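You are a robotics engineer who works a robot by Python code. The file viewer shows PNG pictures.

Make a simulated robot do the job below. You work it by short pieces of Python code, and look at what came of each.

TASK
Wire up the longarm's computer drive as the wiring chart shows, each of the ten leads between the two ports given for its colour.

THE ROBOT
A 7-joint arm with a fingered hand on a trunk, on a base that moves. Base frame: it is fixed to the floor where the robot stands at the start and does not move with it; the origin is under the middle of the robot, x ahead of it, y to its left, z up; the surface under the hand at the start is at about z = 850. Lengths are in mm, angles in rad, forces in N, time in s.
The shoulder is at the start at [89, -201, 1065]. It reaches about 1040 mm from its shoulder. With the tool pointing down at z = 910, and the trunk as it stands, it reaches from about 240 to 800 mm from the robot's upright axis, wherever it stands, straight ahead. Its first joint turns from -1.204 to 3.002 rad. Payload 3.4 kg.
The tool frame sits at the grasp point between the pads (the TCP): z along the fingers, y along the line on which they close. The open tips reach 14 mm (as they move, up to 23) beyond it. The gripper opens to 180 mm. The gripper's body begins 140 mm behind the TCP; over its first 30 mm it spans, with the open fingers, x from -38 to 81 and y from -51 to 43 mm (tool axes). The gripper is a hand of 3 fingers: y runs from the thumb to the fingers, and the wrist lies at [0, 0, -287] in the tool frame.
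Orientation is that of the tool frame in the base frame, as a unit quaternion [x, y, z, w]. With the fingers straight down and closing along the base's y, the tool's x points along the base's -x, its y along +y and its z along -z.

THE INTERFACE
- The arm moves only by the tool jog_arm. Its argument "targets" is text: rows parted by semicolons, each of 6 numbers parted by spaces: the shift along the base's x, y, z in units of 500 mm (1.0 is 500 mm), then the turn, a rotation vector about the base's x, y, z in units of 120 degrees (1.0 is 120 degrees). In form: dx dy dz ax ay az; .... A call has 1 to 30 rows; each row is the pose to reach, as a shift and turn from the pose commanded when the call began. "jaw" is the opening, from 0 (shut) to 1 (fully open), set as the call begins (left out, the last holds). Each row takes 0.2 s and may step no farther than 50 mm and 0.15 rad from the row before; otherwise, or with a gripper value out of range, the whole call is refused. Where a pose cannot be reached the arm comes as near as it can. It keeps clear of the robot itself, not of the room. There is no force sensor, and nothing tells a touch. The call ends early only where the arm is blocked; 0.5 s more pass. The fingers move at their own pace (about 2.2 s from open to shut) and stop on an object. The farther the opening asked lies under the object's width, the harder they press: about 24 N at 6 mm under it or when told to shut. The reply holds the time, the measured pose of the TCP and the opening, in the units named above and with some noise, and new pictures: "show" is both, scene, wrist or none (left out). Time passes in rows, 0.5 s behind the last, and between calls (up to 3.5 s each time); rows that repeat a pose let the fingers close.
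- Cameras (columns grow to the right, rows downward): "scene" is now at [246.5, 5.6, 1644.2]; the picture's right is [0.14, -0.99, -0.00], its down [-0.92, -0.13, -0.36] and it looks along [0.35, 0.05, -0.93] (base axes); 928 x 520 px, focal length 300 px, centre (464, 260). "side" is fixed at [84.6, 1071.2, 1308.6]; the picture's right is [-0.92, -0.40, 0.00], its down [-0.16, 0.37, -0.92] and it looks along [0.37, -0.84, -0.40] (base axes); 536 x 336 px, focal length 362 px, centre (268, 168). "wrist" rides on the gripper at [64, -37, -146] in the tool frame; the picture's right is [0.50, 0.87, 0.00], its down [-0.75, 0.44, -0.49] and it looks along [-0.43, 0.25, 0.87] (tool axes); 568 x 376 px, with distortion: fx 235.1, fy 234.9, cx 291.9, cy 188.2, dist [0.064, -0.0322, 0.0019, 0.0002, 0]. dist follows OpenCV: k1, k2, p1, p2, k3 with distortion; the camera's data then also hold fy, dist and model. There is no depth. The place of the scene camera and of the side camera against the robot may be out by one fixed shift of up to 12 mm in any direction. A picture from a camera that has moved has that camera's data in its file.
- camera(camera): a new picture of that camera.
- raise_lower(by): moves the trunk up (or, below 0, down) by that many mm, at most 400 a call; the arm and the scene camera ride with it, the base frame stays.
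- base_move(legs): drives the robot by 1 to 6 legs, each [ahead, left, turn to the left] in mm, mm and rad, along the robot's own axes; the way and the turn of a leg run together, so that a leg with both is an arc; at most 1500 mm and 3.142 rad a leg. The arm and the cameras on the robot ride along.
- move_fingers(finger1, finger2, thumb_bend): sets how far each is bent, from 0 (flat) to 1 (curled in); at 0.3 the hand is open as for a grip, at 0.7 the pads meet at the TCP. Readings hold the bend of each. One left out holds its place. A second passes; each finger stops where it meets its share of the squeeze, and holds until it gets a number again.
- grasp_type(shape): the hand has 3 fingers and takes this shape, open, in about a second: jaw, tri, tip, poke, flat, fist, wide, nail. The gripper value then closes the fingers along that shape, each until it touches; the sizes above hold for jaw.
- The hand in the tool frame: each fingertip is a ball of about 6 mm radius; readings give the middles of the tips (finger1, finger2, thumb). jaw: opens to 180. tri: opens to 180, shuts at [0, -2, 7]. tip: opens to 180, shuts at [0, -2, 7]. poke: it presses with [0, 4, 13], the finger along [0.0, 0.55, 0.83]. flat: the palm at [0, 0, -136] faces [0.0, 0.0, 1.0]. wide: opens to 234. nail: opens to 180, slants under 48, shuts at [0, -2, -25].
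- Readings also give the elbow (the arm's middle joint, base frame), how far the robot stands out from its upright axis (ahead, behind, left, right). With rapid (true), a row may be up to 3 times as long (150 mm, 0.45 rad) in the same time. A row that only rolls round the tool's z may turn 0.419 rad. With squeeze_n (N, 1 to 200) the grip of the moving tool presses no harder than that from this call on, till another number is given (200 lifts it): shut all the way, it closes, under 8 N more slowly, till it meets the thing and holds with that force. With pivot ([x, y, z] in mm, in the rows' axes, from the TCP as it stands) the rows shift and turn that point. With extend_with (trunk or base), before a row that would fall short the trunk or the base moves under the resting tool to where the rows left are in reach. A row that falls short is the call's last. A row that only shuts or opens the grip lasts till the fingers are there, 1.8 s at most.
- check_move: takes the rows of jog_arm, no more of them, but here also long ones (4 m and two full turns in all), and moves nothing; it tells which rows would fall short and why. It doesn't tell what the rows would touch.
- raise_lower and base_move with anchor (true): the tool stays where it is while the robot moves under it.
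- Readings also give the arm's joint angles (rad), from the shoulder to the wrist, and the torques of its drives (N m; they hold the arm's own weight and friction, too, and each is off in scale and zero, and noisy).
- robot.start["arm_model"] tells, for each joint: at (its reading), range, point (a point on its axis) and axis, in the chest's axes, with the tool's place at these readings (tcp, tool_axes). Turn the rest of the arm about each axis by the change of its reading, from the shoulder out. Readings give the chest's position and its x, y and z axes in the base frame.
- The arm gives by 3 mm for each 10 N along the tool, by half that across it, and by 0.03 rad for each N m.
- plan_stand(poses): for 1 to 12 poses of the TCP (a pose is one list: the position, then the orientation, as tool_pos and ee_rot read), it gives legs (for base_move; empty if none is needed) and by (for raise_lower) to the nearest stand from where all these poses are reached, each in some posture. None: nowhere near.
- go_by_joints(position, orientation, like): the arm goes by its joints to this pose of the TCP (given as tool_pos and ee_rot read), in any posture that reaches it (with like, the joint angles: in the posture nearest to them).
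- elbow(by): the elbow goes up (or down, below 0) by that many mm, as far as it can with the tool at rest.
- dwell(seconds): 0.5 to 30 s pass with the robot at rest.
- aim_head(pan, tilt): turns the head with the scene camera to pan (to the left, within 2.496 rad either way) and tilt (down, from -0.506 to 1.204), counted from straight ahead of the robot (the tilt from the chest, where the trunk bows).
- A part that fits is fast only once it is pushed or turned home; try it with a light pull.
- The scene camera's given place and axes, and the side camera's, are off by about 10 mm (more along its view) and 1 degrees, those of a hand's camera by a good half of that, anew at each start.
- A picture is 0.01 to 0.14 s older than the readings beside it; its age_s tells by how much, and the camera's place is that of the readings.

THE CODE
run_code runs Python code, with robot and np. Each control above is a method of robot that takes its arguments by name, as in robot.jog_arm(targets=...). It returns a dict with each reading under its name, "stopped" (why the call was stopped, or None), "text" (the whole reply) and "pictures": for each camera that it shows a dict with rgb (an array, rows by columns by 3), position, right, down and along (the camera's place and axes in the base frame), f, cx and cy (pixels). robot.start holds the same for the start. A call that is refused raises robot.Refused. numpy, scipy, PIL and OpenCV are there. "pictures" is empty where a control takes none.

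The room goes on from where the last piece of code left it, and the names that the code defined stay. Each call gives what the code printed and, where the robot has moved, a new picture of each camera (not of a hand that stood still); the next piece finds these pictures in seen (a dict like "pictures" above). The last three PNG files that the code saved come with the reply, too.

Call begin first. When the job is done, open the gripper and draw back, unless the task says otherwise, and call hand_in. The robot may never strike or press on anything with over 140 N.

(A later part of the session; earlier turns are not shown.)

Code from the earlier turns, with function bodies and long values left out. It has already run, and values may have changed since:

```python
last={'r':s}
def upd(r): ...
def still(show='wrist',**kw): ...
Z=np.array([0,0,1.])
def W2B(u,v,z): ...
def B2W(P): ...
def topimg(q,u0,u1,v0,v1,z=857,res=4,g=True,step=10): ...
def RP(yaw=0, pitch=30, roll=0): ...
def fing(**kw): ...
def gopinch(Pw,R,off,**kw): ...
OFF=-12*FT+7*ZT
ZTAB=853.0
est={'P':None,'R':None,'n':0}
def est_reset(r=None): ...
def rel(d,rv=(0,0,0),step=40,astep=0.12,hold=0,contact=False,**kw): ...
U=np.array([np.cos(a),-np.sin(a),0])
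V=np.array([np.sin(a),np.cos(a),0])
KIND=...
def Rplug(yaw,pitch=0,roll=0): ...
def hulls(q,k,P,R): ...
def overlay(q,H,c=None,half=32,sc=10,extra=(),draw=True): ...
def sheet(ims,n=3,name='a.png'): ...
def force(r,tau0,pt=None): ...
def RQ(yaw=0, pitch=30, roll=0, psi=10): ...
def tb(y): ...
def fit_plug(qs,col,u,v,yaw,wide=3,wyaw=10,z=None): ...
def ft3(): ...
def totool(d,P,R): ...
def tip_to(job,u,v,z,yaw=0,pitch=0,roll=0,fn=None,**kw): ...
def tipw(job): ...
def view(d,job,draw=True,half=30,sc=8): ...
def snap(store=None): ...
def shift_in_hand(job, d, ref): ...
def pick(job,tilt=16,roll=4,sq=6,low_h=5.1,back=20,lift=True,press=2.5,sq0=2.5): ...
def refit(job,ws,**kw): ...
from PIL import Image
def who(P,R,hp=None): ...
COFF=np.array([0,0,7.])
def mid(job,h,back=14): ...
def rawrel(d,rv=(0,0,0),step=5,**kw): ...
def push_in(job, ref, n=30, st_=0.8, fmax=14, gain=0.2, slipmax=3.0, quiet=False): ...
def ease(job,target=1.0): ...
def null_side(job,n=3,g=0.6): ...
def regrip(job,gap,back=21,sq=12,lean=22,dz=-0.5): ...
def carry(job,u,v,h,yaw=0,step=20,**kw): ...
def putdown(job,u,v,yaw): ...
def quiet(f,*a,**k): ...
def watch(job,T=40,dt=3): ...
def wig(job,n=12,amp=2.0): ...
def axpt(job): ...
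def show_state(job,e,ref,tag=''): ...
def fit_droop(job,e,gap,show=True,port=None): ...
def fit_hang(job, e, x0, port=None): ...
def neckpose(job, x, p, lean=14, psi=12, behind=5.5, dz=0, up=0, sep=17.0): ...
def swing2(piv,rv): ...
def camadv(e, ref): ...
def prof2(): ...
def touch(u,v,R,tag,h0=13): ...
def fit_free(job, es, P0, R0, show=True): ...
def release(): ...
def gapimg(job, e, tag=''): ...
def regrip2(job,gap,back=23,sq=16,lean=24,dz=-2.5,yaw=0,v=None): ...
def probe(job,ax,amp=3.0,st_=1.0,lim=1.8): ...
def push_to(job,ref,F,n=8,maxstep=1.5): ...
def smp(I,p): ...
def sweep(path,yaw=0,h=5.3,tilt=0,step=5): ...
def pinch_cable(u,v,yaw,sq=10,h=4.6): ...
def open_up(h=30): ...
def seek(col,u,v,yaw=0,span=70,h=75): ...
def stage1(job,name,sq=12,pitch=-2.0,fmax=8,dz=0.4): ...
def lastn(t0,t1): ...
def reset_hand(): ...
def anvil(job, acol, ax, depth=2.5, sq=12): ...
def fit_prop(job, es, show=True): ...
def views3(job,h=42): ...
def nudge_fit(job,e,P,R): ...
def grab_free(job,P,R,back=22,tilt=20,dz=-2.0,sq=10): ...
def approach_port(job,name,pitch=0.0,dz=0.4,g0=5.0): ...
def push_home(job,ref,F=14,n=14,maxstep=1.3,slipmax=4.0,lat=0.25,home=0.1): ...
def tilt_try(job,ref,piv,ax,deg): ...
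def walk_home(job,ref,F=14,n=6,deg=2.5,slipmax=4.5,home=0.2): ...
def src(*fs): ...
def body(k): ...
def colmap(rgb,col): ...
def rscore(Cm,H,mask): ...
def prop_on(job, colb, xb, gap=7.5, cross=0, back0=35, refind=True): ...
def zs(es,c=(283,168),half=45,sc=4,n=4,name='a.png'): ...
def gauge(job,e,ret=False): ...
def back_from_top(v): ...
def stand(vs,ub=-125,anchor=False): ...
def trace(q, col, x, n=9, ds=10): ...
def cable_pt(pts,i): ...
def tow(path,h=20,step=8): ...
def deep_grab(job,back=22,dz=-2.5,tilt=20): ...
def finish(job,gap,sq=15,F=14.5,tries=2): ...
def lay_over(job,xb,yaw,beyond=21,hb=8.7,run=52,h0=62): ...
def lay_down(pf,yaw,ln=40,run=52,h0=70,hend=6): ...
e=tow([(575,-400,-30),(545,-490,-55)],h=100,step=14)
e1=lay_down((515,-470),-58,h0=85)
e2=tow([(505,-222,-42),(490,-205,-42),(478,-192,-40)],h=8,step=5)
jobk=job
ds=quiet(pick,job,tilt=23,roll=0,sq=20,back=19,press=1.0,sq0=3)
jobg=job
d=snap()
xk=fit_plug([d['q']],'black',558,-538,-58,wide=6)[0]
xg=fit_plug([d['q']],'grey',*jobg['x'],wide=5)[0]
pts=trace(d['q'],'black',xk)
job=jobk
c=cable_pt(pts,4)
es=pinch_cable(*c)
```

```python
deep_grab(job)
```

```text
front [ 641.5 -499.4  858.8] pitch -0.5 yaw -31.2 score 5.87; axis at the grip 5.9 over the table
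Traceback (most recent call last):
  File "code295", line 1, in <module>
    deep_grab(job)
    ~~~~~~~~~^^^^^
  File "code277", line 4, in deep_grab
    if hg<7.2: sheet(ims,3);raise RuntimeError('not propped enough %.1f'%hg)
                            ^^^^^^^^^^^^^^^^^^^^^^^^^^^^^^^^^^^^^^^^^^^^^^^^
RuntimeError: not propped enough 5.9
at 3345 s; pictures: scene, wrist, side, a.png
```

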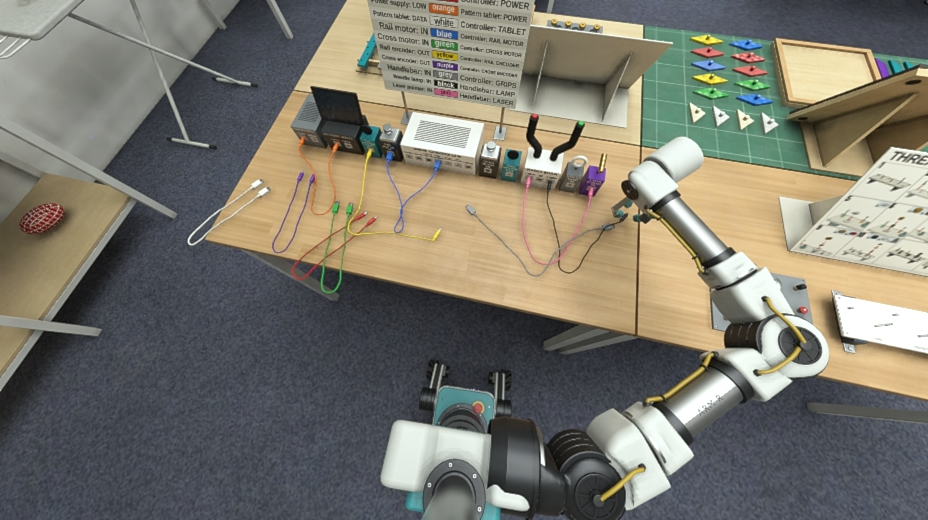

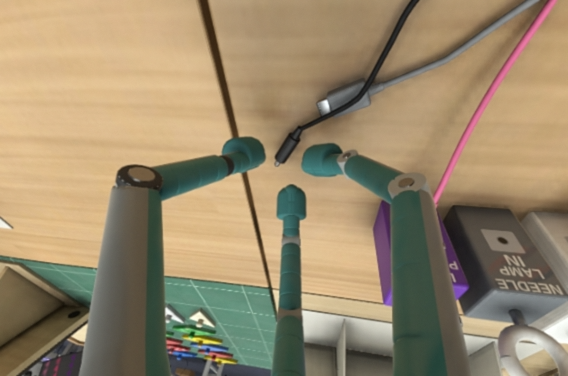

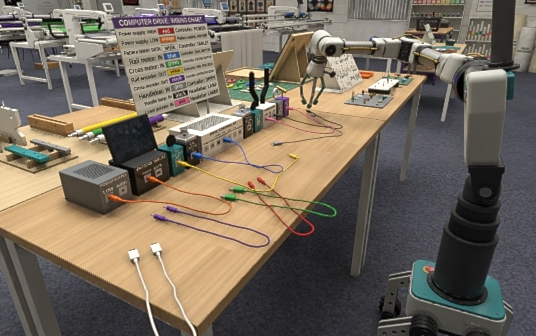

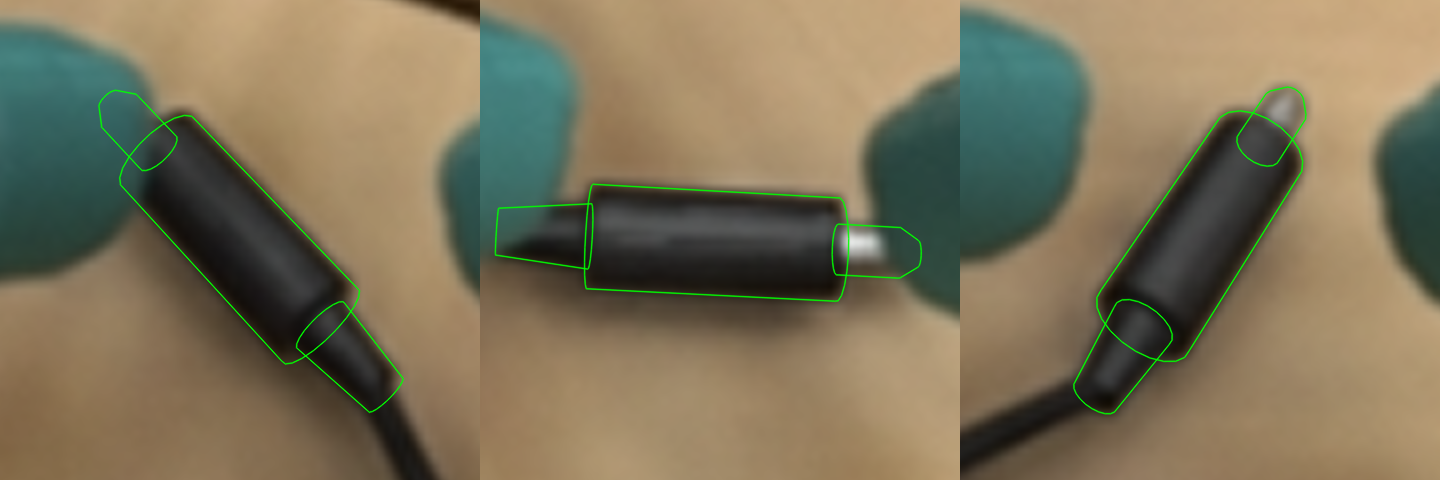

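```python
jobk=job;job=jobg;job['x']=xg.copy()
gopinch(mid(job,45,13),RQ(job['x'][2],15,0,0),COFF,step=35)
ds=pick(job,tilt=15,roll=0,sq=6,back=13,press=0,sq0=3,lift=False)
rawrel(Z*0.8);seq=[]
for i in range(3):
    rawrel((U*np.cos(np.radians(-57))+V*np.sin(np.radians(-57)))*7,step=3);seq.append(snap())
zs([ds[0]]+seq,half=60,sc=4)
```

```text
preset [[7.4, 3.5, 7.7], [-7.4, 5.1, 7.0], [1.0, -27.4, 7.4]]
fit [ 586.72 -446.19  -66.8 ] 0.6
fit [ 586.37 -445.78  -66.65] 0.52
fit [ 586.98 -445.6   -67.71] 0.51
shut [[4.6, 3.1, 7.6], [-5.1, 3.6, 7.0], [-0.8, -23.9, 7.4]] 17.7
hand fit: shift [-0.76 -0.22  0.12] yaw,pitch,roll [ 1.49 -0.42  0.84] score 6.17 0.46
[[-17.2   12.6    0.55]
 [ -8.01  13.07   3.7 ]
 [-12.29 -14.42   2.58]]
squeezed [[4.6, 3.1, 7.6], [-4.0, 3.1, 7.3], [-0.8, -23.9, 7.4]] [ 0.21 -0.18  0.99]
at 3361 s; pictures: scene, wrist, side, a.png
```

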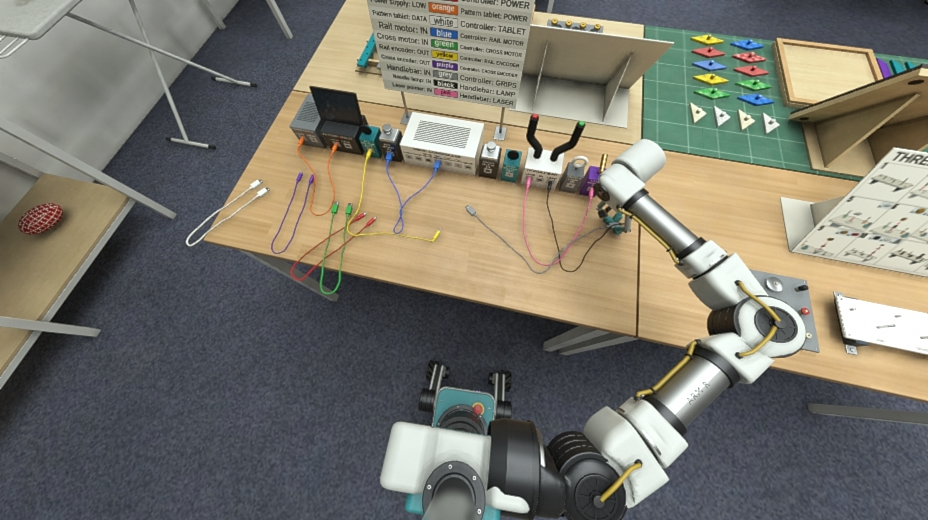

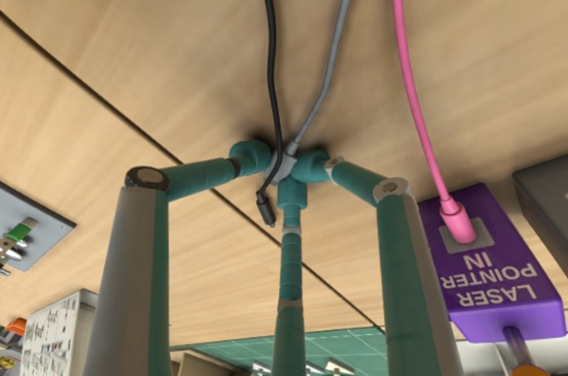

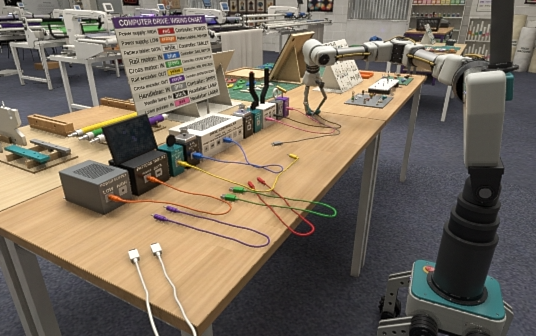

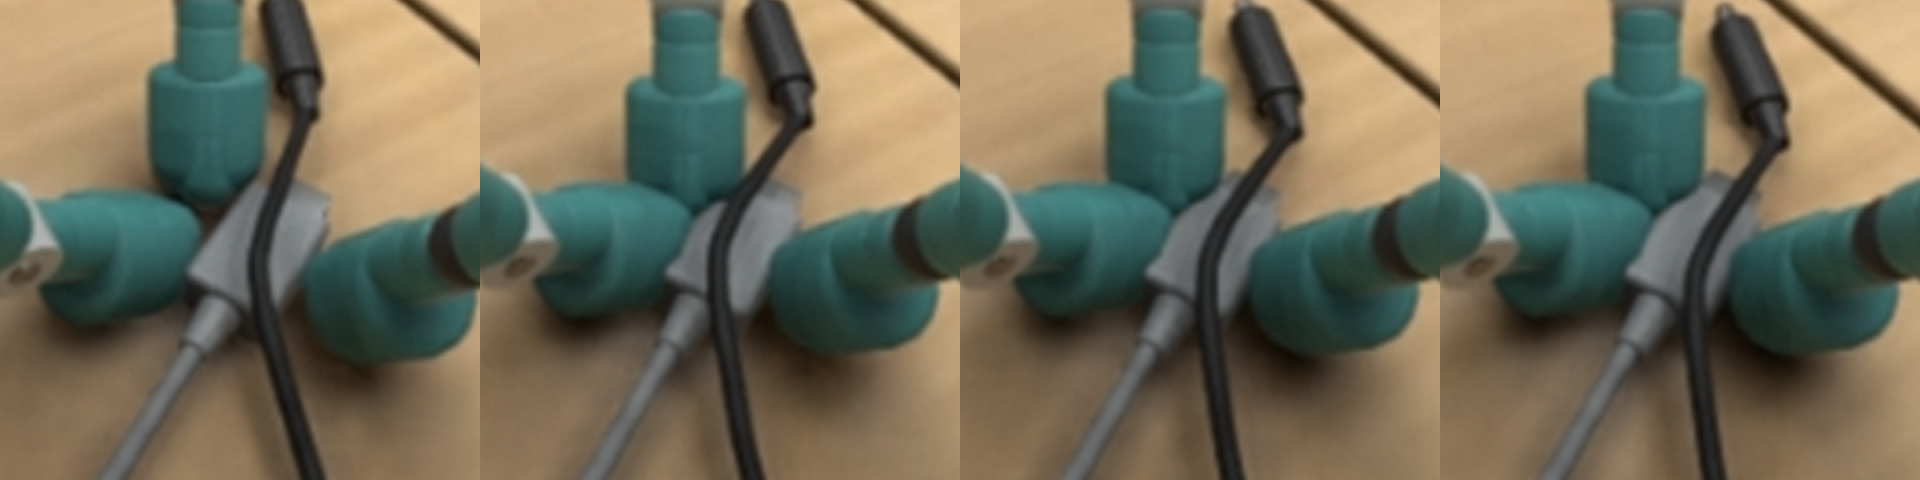

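```python
rawrel((U*np.cos(np.radians(-50))+V*np.sin(np.radians(-50)))*7,step=3);e1=snap();rawrel(-Z*0.8)
still('none',squeeze_n=200);fing(finger1=0.675,finger2=0.675,thumb_bend=0.585);rel(Z*25,step=6,contact=True);fing(finger1=0.665,finger2=0.665,thumb_bend=0.6);est_reset(still('none'))
job=jobk;gopinch(mid(job,45,14),RQ(-30,15,0,0),np.array([-3,-6,7.]),step=30);e=snap()
x,PR,s=fit_plug([e['q']],'black',*job['x'],wide=14,wyaw=30,z=ZTAB+7.5);print(x,s);job['x']=x
zs([e1,e],half=70,sc=4,n=2,name='b.png')
deep_grab(job)
```

```text
[ 632.91 -512.6   -24.88] 0.34832712312649017
front [ 644.6 -518.3  859. ] pitch -3.6 yaw -24.6 score 5.39; axis at the grip 7.3 over the table
nudge [ 0. -0.]
nudge [-1.   0.1]
3 N [[3.5, 2.9, 6.4], [-4.6, 1.5, 8.3], [0.0, -18.8, 7.5]]
10 N [[2.9, 2.0, 7.2], [-4.2, 1.5, 6.9], [0.4, -16.4, 5.8]] [-0.  -1.6 -0.2]
hand fit: shift [0.83 0.32 0.1 ] yaw,pitch,roll [-1.56  0.01 -0.  ] score 5.24 0.23
in hand [-20.56  -7.81  12.01] [-0.94 -0.03  0.34] tips on plug [[-23.9, 9.2, -3.5], [-16.9, 9.6, -1.5], [-21.6, -9.2, -1.3]]
at 3391 s; pictures: scene, wrist, side, b.png, a.png
```

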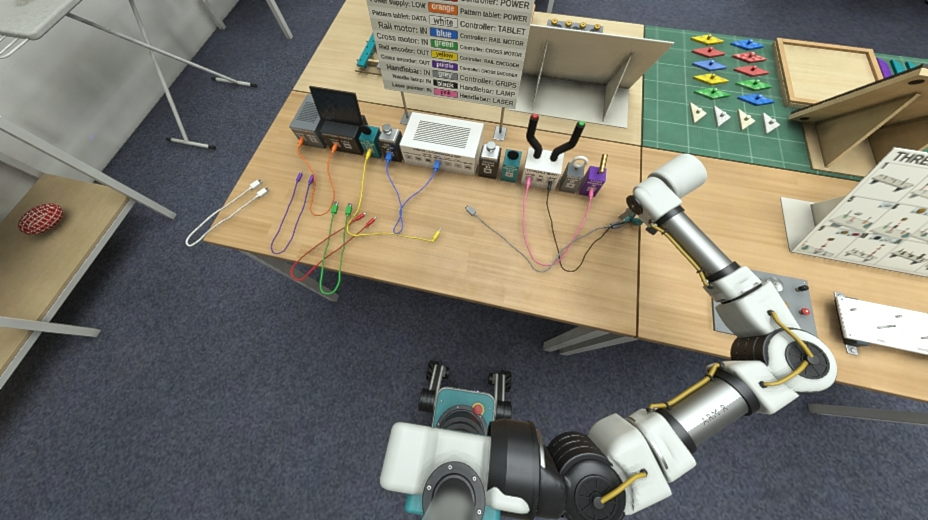

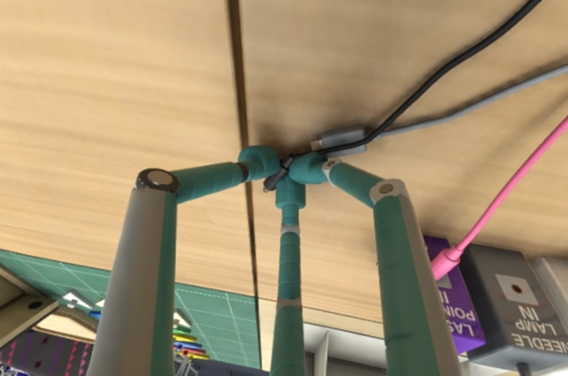

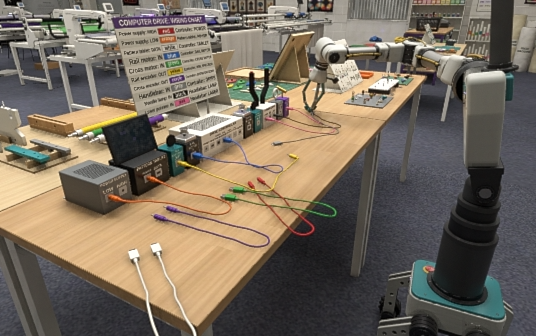

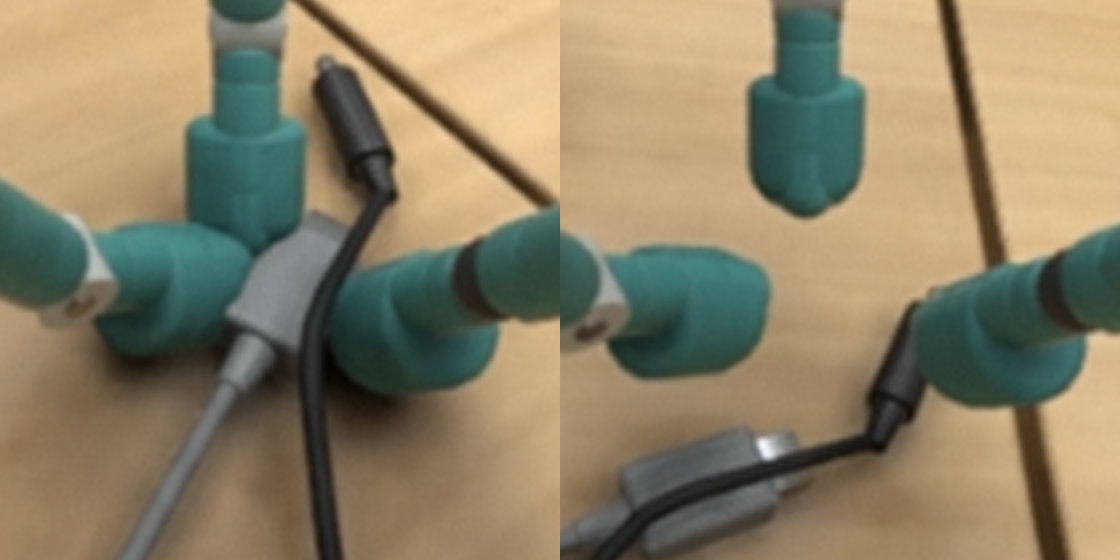

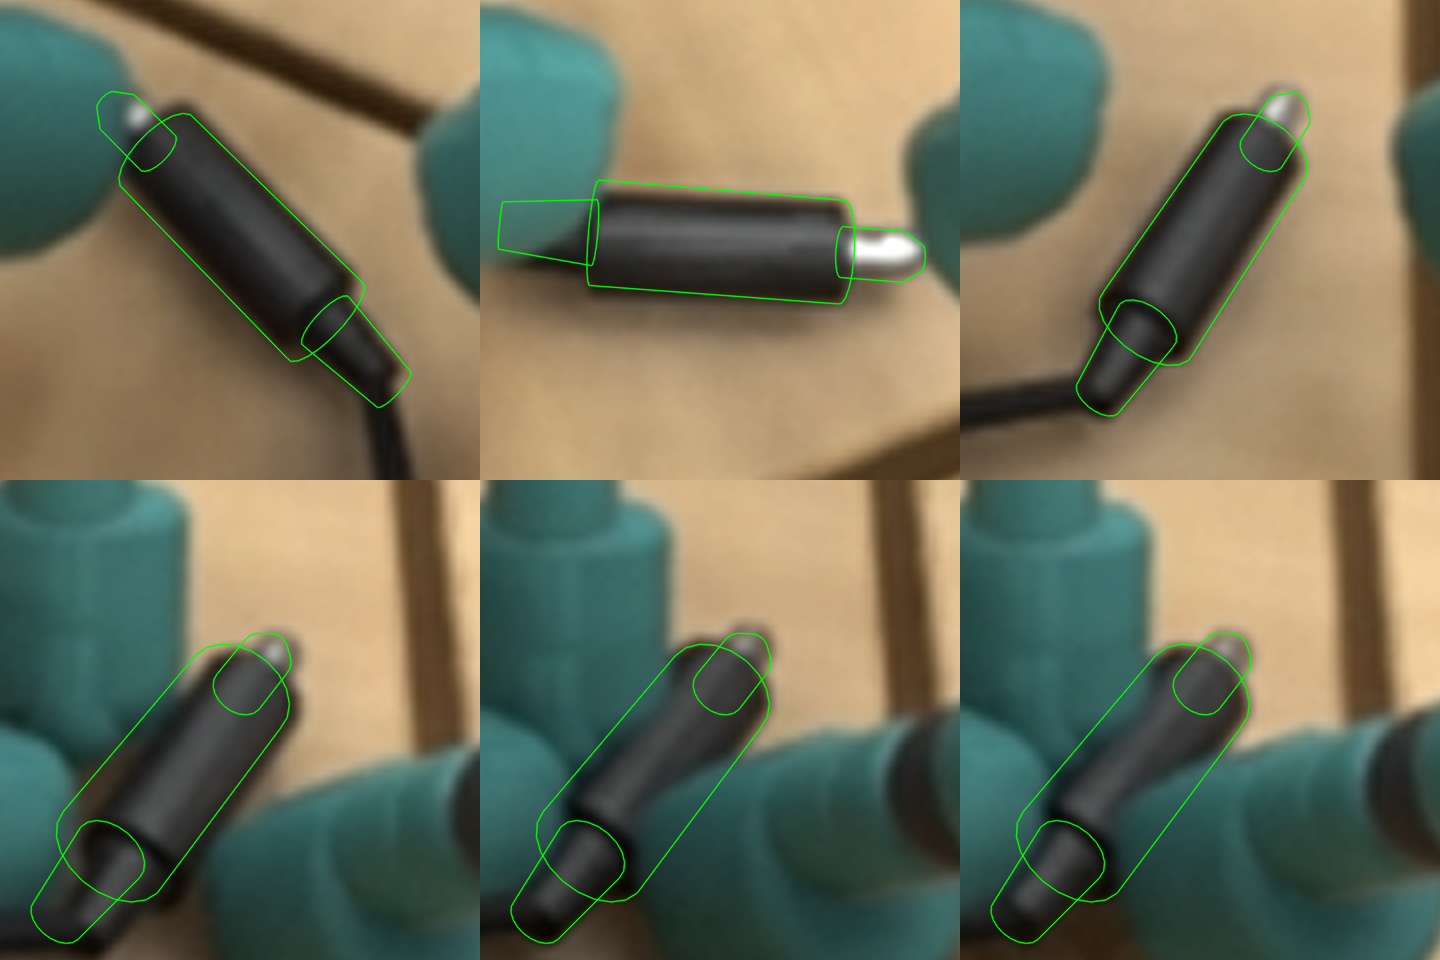

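```python
e=snap();xg,PR,s=fit_plug([e['q']],'grey',603,-469,-68,wide=6,wyaw=10);print(xg,s,tipw(job))
kb=KIND['usb'];k=job['k'];y=xg[2]+12;d=np.array([np.cos(np.radians(y)),np.sin(np.radians(y))]);dg=np.array([np.cos(np.radians(xg[2])),np.sin(np.radians(xg[2]))])
pit=-12;p=xg[:2]+dg*kb['L']/2+d*(5.5+(k['L']+k['Lt'])*np.cos(np.radians(pit)));print(p,y)
t0=tipw(job);job['h0']=0.2
tip_to(job,*((p+t0[:2])/2),ZTAB+13,yaw=(y-25)/2,pitch=-8,step=3,astep=0.04);e0=snap();print(ft3())
tip_to(job,*p,ZTAB+10,yaw=y,pitch=pit,step=3,astep=0.04);e1=snap();print(ft3())
tip_to(job,*p,ZTAB+k['ht']/2+0.8,yaw=y,pitch=pit,step=2,contact=True,tmargin=-3);e2=snap();print(ft3())
sheet([overlay(e['q'],hulls(e['q'],kb,*PR),c=(290,160),half=60,sc=4) for e in (e,e0,e1,e2)],4)
```

```text
[ 601.33 -467.12  -64.96] 0.3600273380625176 [ 652.27 -520.94  866.46]
[ 631.68 -511.95] -52.96326855038842
[[2.9, 2.0, 7.2], [-4.4, 2.2, 7.7], [0.4, -16.4, 5.8]]
[[2.9, 2.0, 7.2], [-4.4, 2.2, 7.7], [0.4, -16.4, 5.8]]
[[3.4, 3.6, 7.3], [-4.4, 2.2, 7.7], [0.4, -16.4, 5.8]]
at 3397 s; pictures: scene, wrist, side, a.png
```

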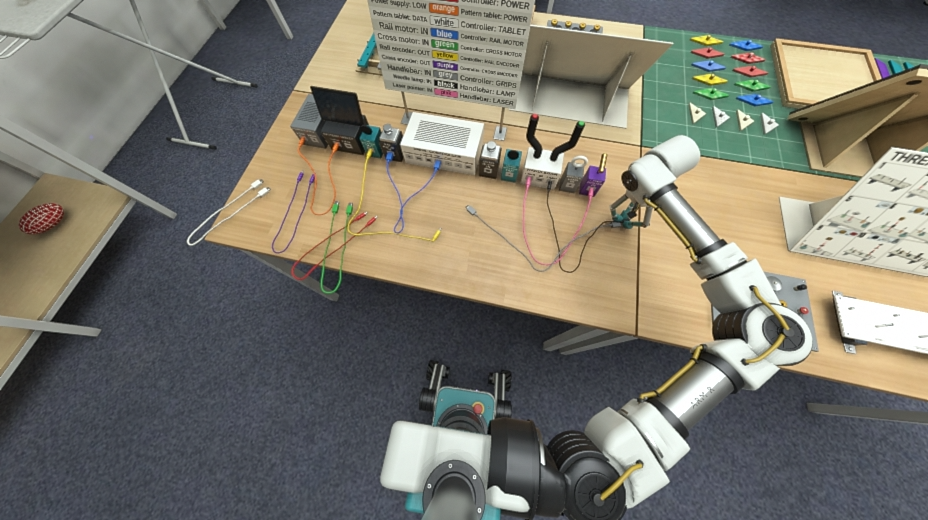

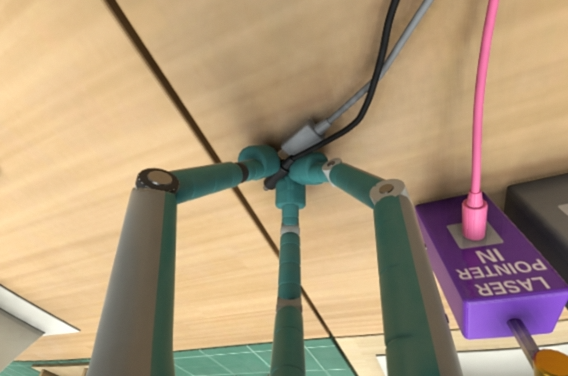

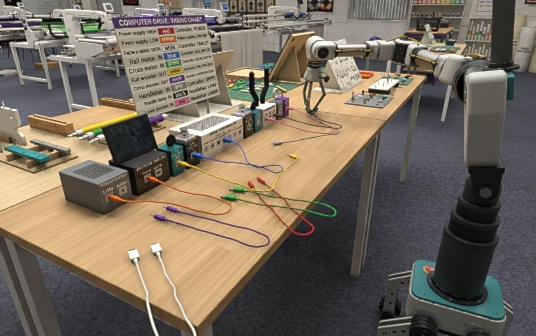

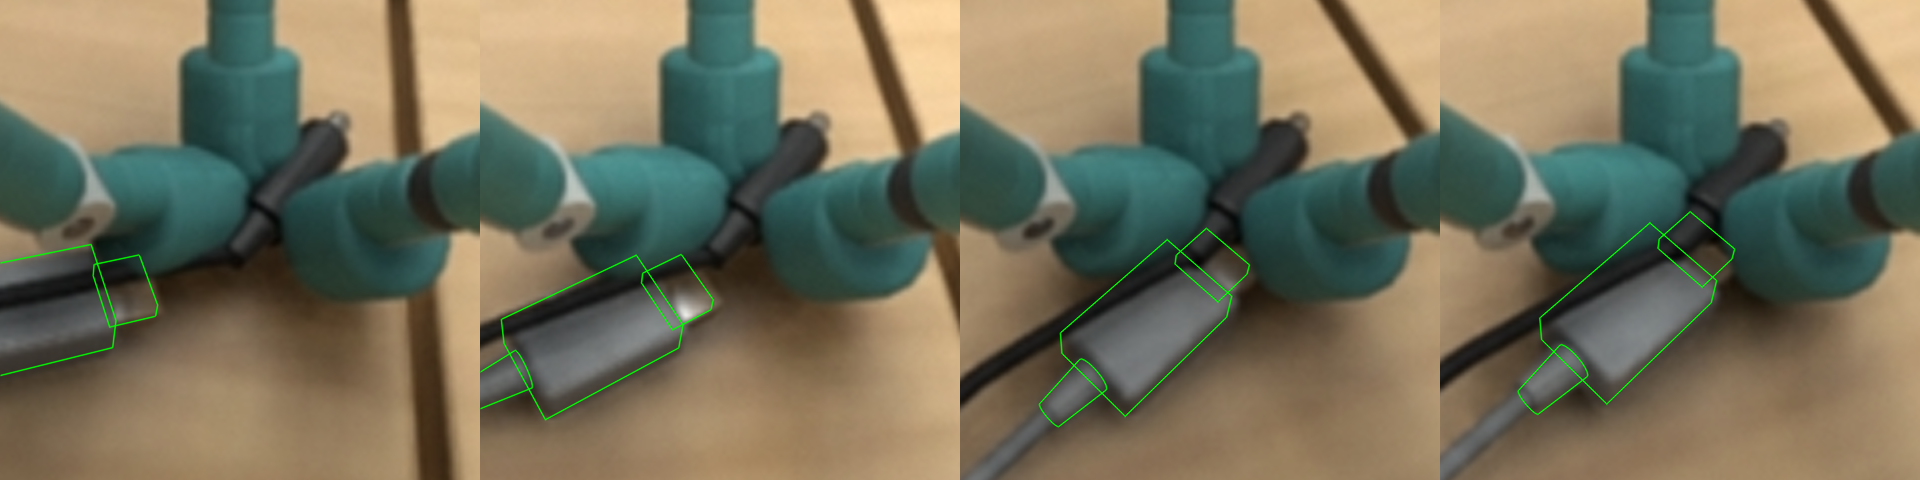

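```python
rawrel(-(U*d[0]+V*d[1])*1.5+(U*d[1]-V*d[0])*1.0);e0=snap()
still('none',squeeze_n=200);fing(finger1=0.705,finger2=0.705,thumb_bend=tb(-22.5));e1=snap();print(ft3(),shift_in_hand(job,e1,e0));upd(robot.dwell(seconds=1));e2=snap()
sheet([view(e,job) for e in (e0,e1,e2)],3)
```

```text
[[5.3, 2.1, 8.0], [-6.7, 2.7, 7.8], [-0.1, -21.5, 7.3]] [-4.97  2.98  0.66]
at 3401 s; pictures: scene, wrist, side, a.png
```

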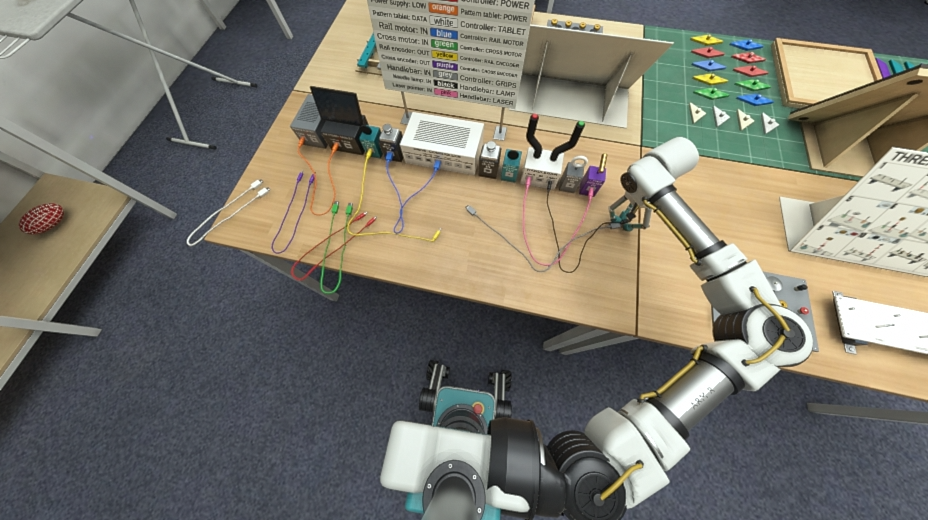

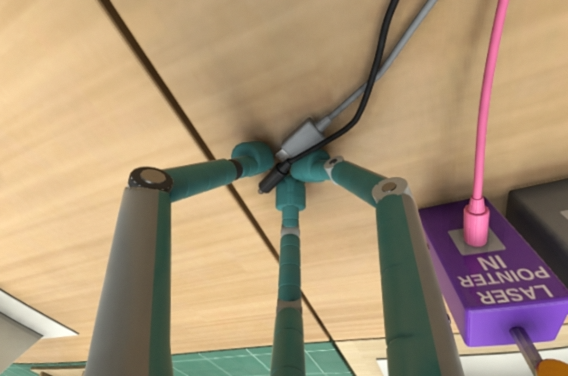

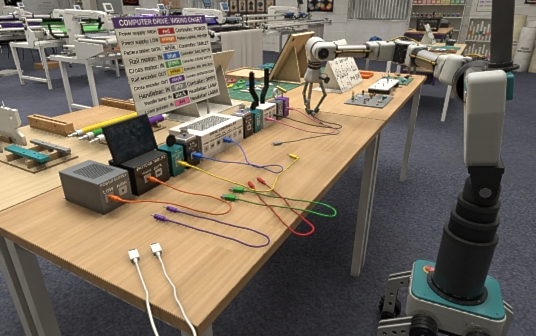

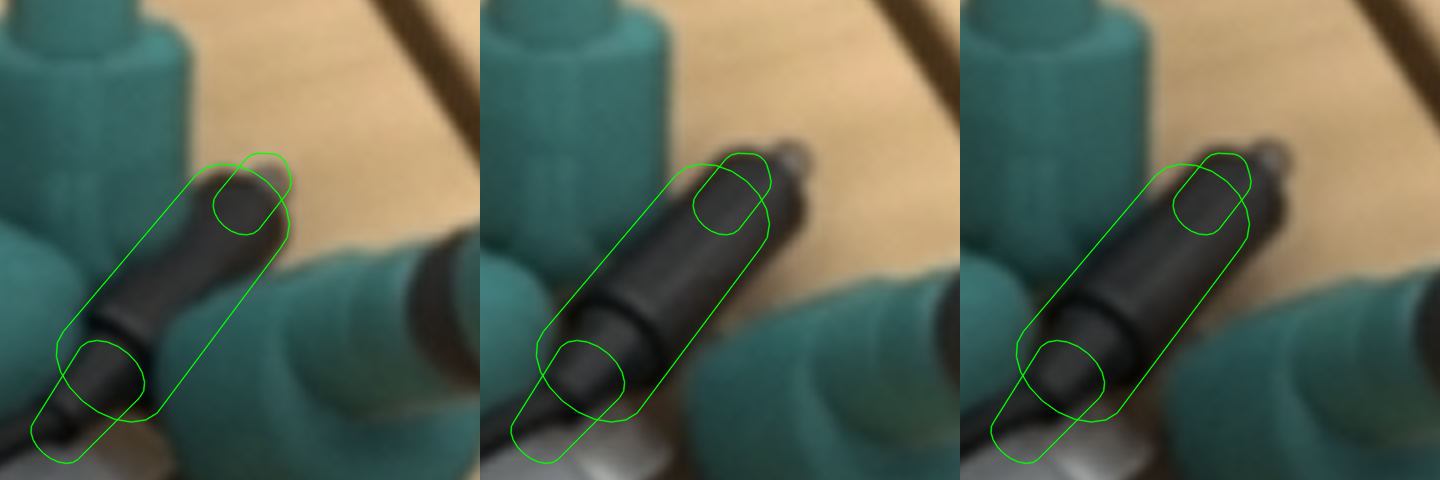

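```python
P0_=est['P']+est['R'].apply(job['Pin']);R0_=est['R']*job['Rin'];dv=B2W(R0_.apply([1,0,0]));c_=B2W(P0_+R0_.apply([-13.6+3,0,0]))
job['x']=np.array([c_[0],c_[1],np.degrees(np.arctan2(dv[1],dv[0]))-2]);print(job['x'])
P,R=fit_prop(job,[e1,e2],show=False);im0=overlay(e2['q'],hulls(e2['q'],job['k'],P,R),half=30,sc=8)
o=np.array([0,-8.9,7.]);cur=est['P']+est['R'].apply(o);print('fingers now at',np.round(B2W(cur),1),'on the plug',np.round(R.inv().apply(cur-P),1))
sheet([im0],1)
```

```text
[ 618.43 -496.05  -54.96]
front [ 625.1 -508.9  858.5] pitch -10.9 yaw -57.6 score 5.51; axis at the grip 9.7 over the table
fingers now at [ 610.7 -488.5  860.5] on the plug [-24.8  -1.3  -2.8]
at 3401 s; pictures: a.png
```

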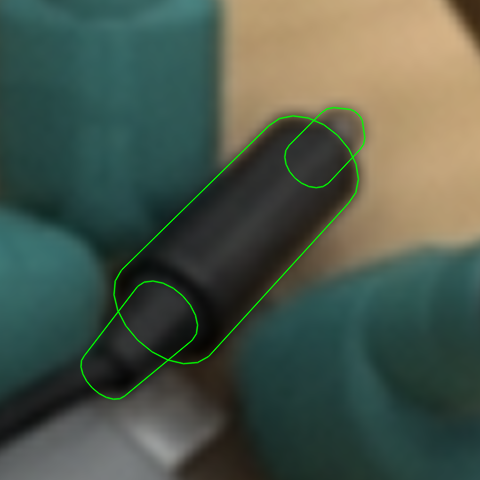

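```python
job['back']=22;Rh=R*Rplug(0).inv()*RQ(0,20,0,0)
gopinch(P+R.apply([-22,0,-3.4]),Rh,o,step=2,contact=True,tmargin=-3);e0=snap();P=nudge_fit(job,e0,P,R);job['tau0']=np.array(e0['r']['joint torques']);job['Pin'],job['Rin']=totool(e0,P,R)
still('none',jaw=0,squeeze_n=3);upd(robot.dwell(seconds=0.5));e1=snap();print('3 N',ft3())
still('none',jaw=0,squeeze_n=10);upd(robot.dwell(seconds=0.5));e2=snap();print(ft3())
job['Pin']=job['Pin']+[0,1.0,0]
rel(Z*8,step=3,contact=True);e=snap();refit(job,[e['w'],snap()['w']],spitch=1.5,sdepth=0.5);job['ref0']=e
sheet([view(x,job) for x in (e0,e1,e2,e)],4)
```

```text
nudge [ 0.8 -0.5]
3 N [[4.2, 1.6, 8.8], [-5.5, 2.1, 8.5], [-0.1, -17.9, 6.5]]
[[3.9, 1.7, 7.1], [-3.9, 1.4, 8.4], [-0.3, -17.2, 6.0]]
hand fit: shift [-0.52  0.88  0.08] yaw,pitch,roll [-6.83 -1.65  0.  ] score 5.43 0.41
in hand [-23.34  -9.99  11.6 ] [-0.92 -0.12  0.37] tips on plug [[-28.2, 8.4, -5.9], [-20.5, 9.0, -4.2], [-22.5, -10.0, -3.3]]
at 3408 s; pictures: scene, wrist, side, a.png
```

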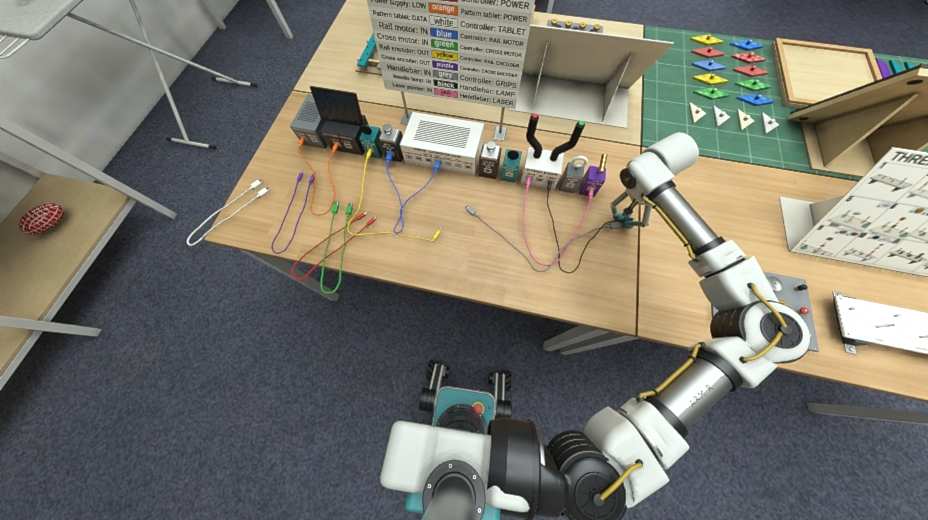

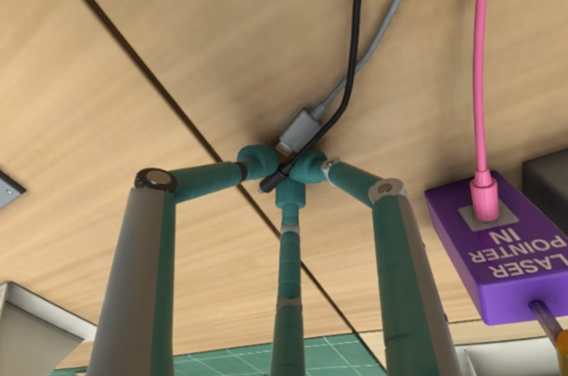

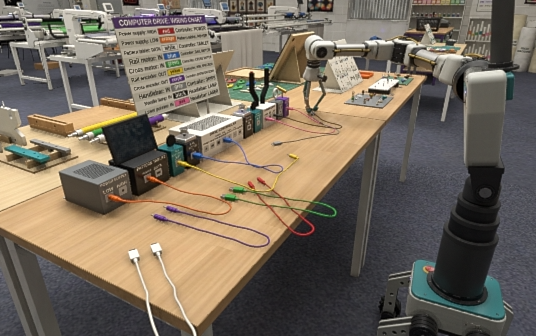

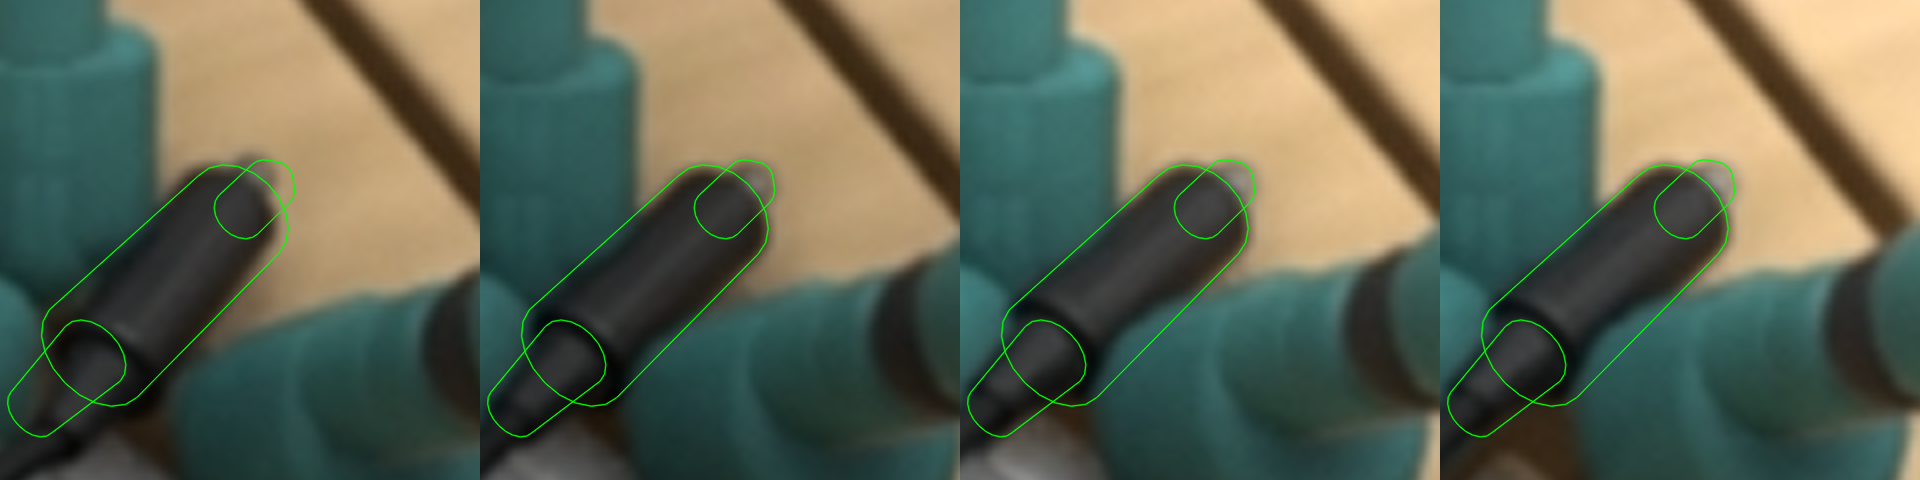

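```python
carry(job,625,-490,50,yaw=-40,step=8)
carry(job,625,-400,75,yaw=-20,step=10)
carry(job,630,-315,60,yaw=0,step=10)
ref=approach_port(job,'lampIN',pitch=-1.0,g0=5.5)
print(job['port'],tipw(job),who(est['P']+U*14,est['R']))
sheet([view(ref,job),view(ref,job,draw=False)],2)
```

```text
at [ 625. -490.  903.] held 0.37 [-0.67  0.71  0.8 ]
at [ 625. -400.  928.] held 0.41 [-0.8   0.91  0.76]
at [ 630. -315.  913.] held 0.38 [-0.64  0.95  0.68]
at [ 646. -312.  892.] held 0.43 [-0.68  0.76  0.72]
18 hole [-311.94  891.96    0.98]
11 hole [-311.68  892.78    0.98]
hand fit: shift [0.05 0.19 0.02] yaw,pitch,roll [-1.47 -0.07  0.  ] score 3.74 0.39
in hand [-23.42 -10.36  11.54] [-0.92 -0.14  0.37] tips on plug [[-28.3, 8.6, -7.3], [-19.5, 10.6, -4.1], [-22.6, -10.4, -4.6]]
(np.float64(-311.80656990836064), np.float64(892.3714850922424)) [ 680.88 -311.71  892.83] (31, 7.0, array([ -12., -284.,  941.]), 27.9)
at 3420 s; pictures: scene, wrist, side, a.png
```

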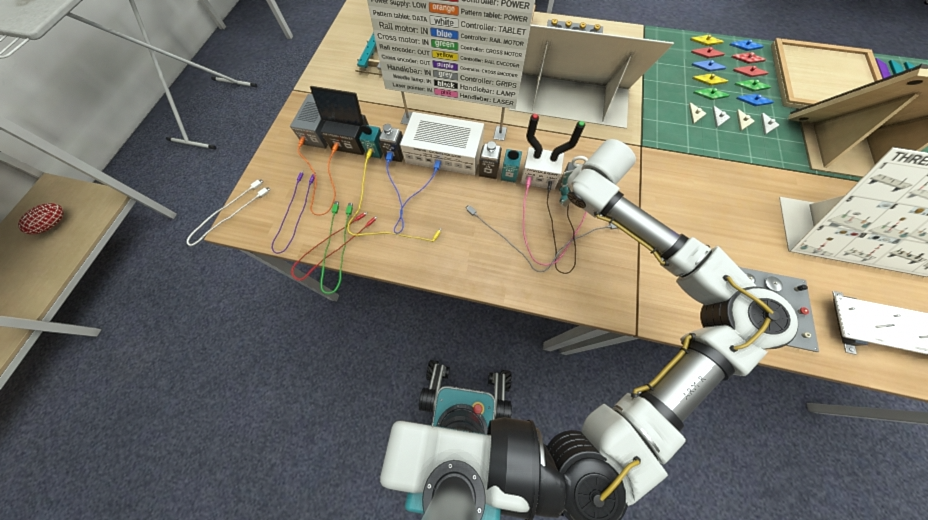

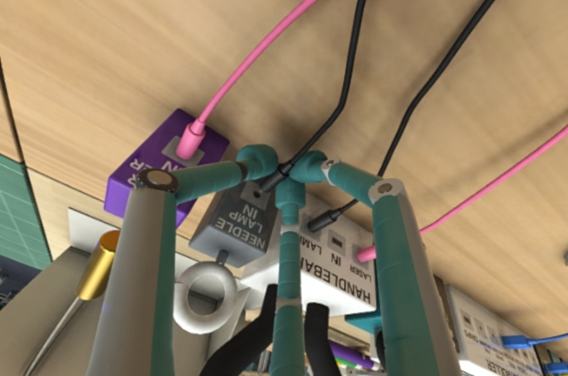

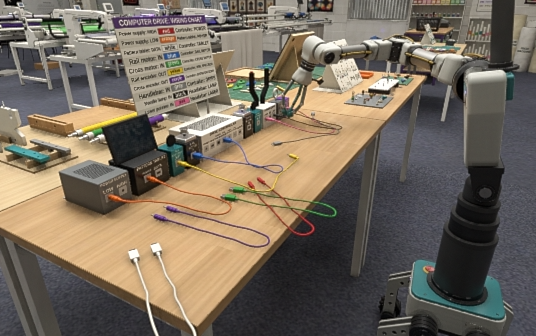

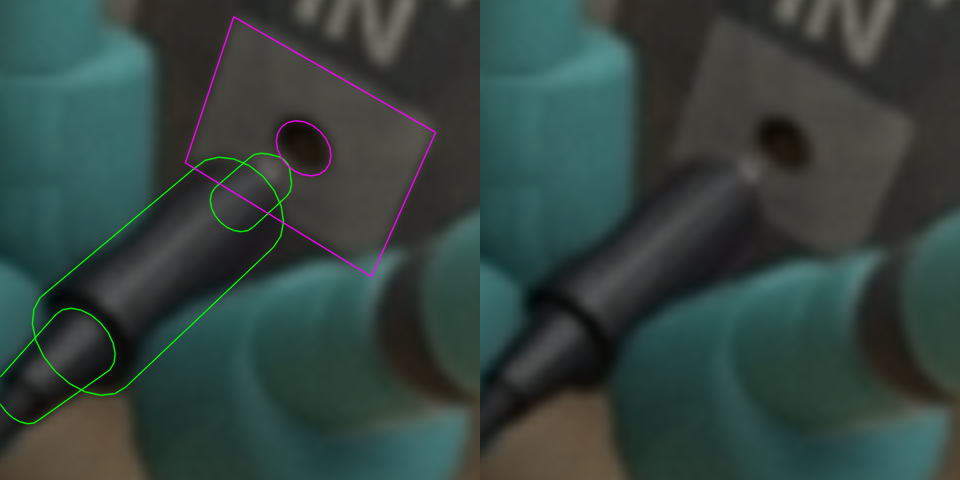

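```python
seq=push_in(job,ref,n=22,st_=1.0,fmax=8,gain=0.15,slipmax=2.0)
print(ft3())
sheet([view(ref,job)]+[view(e,job,draw=False) for e in [seq[min(4,len(seq)-1)],seq[-4],seq[-1]]],4)
```

```text
cmd -4.6 depth -4.5 slip 0.0 (1.00) F [ 0.4 -0.  -0.7] v,z [0.1 0.5]
cmd -3.6 depth -3.3 slip 0.0 (1.00) F [ 0.9  0.2 -1. ] v,z [0.1 0.4]
cmd -2.6 depth -2.5 slip 0.0 (1.00) F [ 0.4  0.1 -0.6] v,z [0.1 0.4]
cmd -1.6 depth -1.5 slip 0.0 (1.00) F [ 0.5  0.  -0.7] v,z [0.1 0.4]
cmd -0.6 depth -0.5 slip 0.0 (0.99) F [ 0.3 -0.1 -0.4] v,z [0.1 0.3]
cmd 0.4 depth 0.2 slip 0.1 (0.99) F [-0.3 -0.1 -0.6] v,z [0.1 0.3]
cmd 1.4 depth 0.7 slip 0.3 (0.98) F [-1.1 -0.1 -0.5] v,z [0.1 0.3]
cmd 2.4 depth 1.6 slip 0.3 (0.99) F [-1.3 -0.2 -1.2] v,z [0.1 0.3]
cmd 3.4 depth 2.0 slip 0.2 (0.96) F [-3.3 -0.4 -0.3] v,z [0.1 0.2]
cmd 4.4 depth 2.4 slip 0.3 (0.97) F [-4.8 -0.2 -0.1] v,z [0.1 0.2]
cmd 5.4 depth 3.4 slip 0.4 (0.95) F [-4.6 -0.4 -0.9] v,z [0.1 0.2]
cmd 6.4 depth 4.1 slip 0.5 (0.95) F [-5.3 -0.3 -0.9] v,z [0.1 0.2]
cmd 7.4 depth 4.3 slip 0.7 (0.96) F [-6.8 -0.3 -0.2] v,z [0.1 0.1]
cmd 8.4 depth 4.1 slip 1.2 (0.93) F [-9.  -0.7 -0.4] v,z [0.1 0.1]
end: force peak 9.0 depth 4.1
[[4.8, 2.6, 8.9], [-3.4, 1.9, 7.6], [0.4, -17.3, 6.2]]
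at 3432 s; pictures: scene, wrist, side, a.png
```

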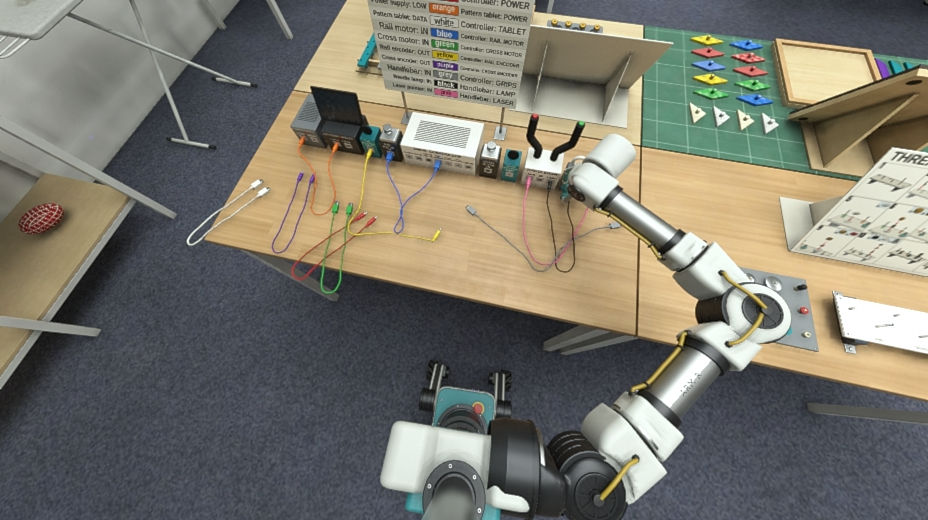

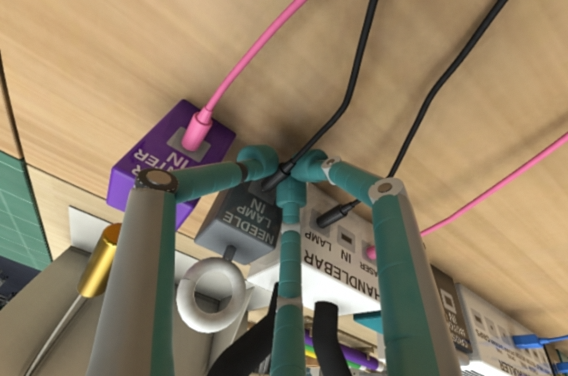

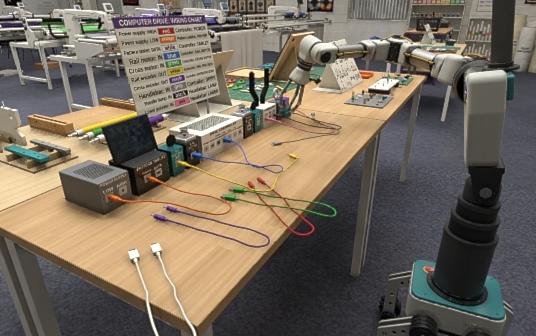

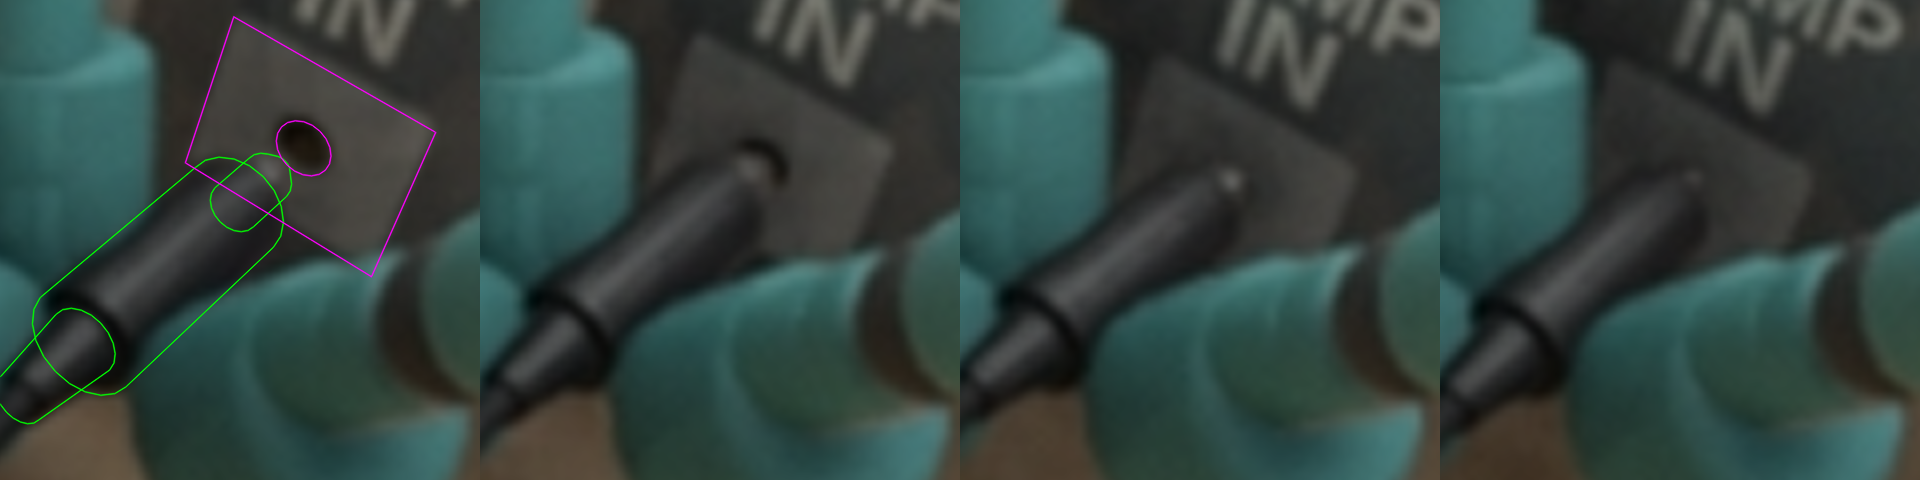

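```python
print(ease(job,1.5));still('none',jaw=0,squeeze_n=14);upd(robot.dwell(seconds=0.5));print(ft3(),null_side(job));e=snap();show_state(job,e,ref)
seq,why=walk_home(job,ref,n=4,home=-5)
f=force(last['r'],job['tau0']);print(who(est['P']+U*0.3*f[0],est['R']))
sheet([gauge(job,x,True)[1] for x in [e,seq[len(seq)//2],seq[-1]]],3)
```

```text
[-2.06 -1.01 -0.01]
[[4.4, 2.1, 8.1], [-4.2, 2.2, 8.3], [0.4, -17.3, 6.2]] [-0.3  0.4 -0. ]
 F [-0.2  0.2 -0.2] slip 0.0 depth 5.1 [[4.4, 2.1, 8.1], [-2.6, 2.2, 8.2], [0.4, -17.3, 6.2]]
push F [-2.5 -1.1 -5.2] slip -4.1 depth 16.3 gauge 2.3 lost | 
end: lost
(31, 9.0, array([ -15., -286.,  938.]), 28.5)
at 3441 s; pictures: scene, wrist, side, a.png
```

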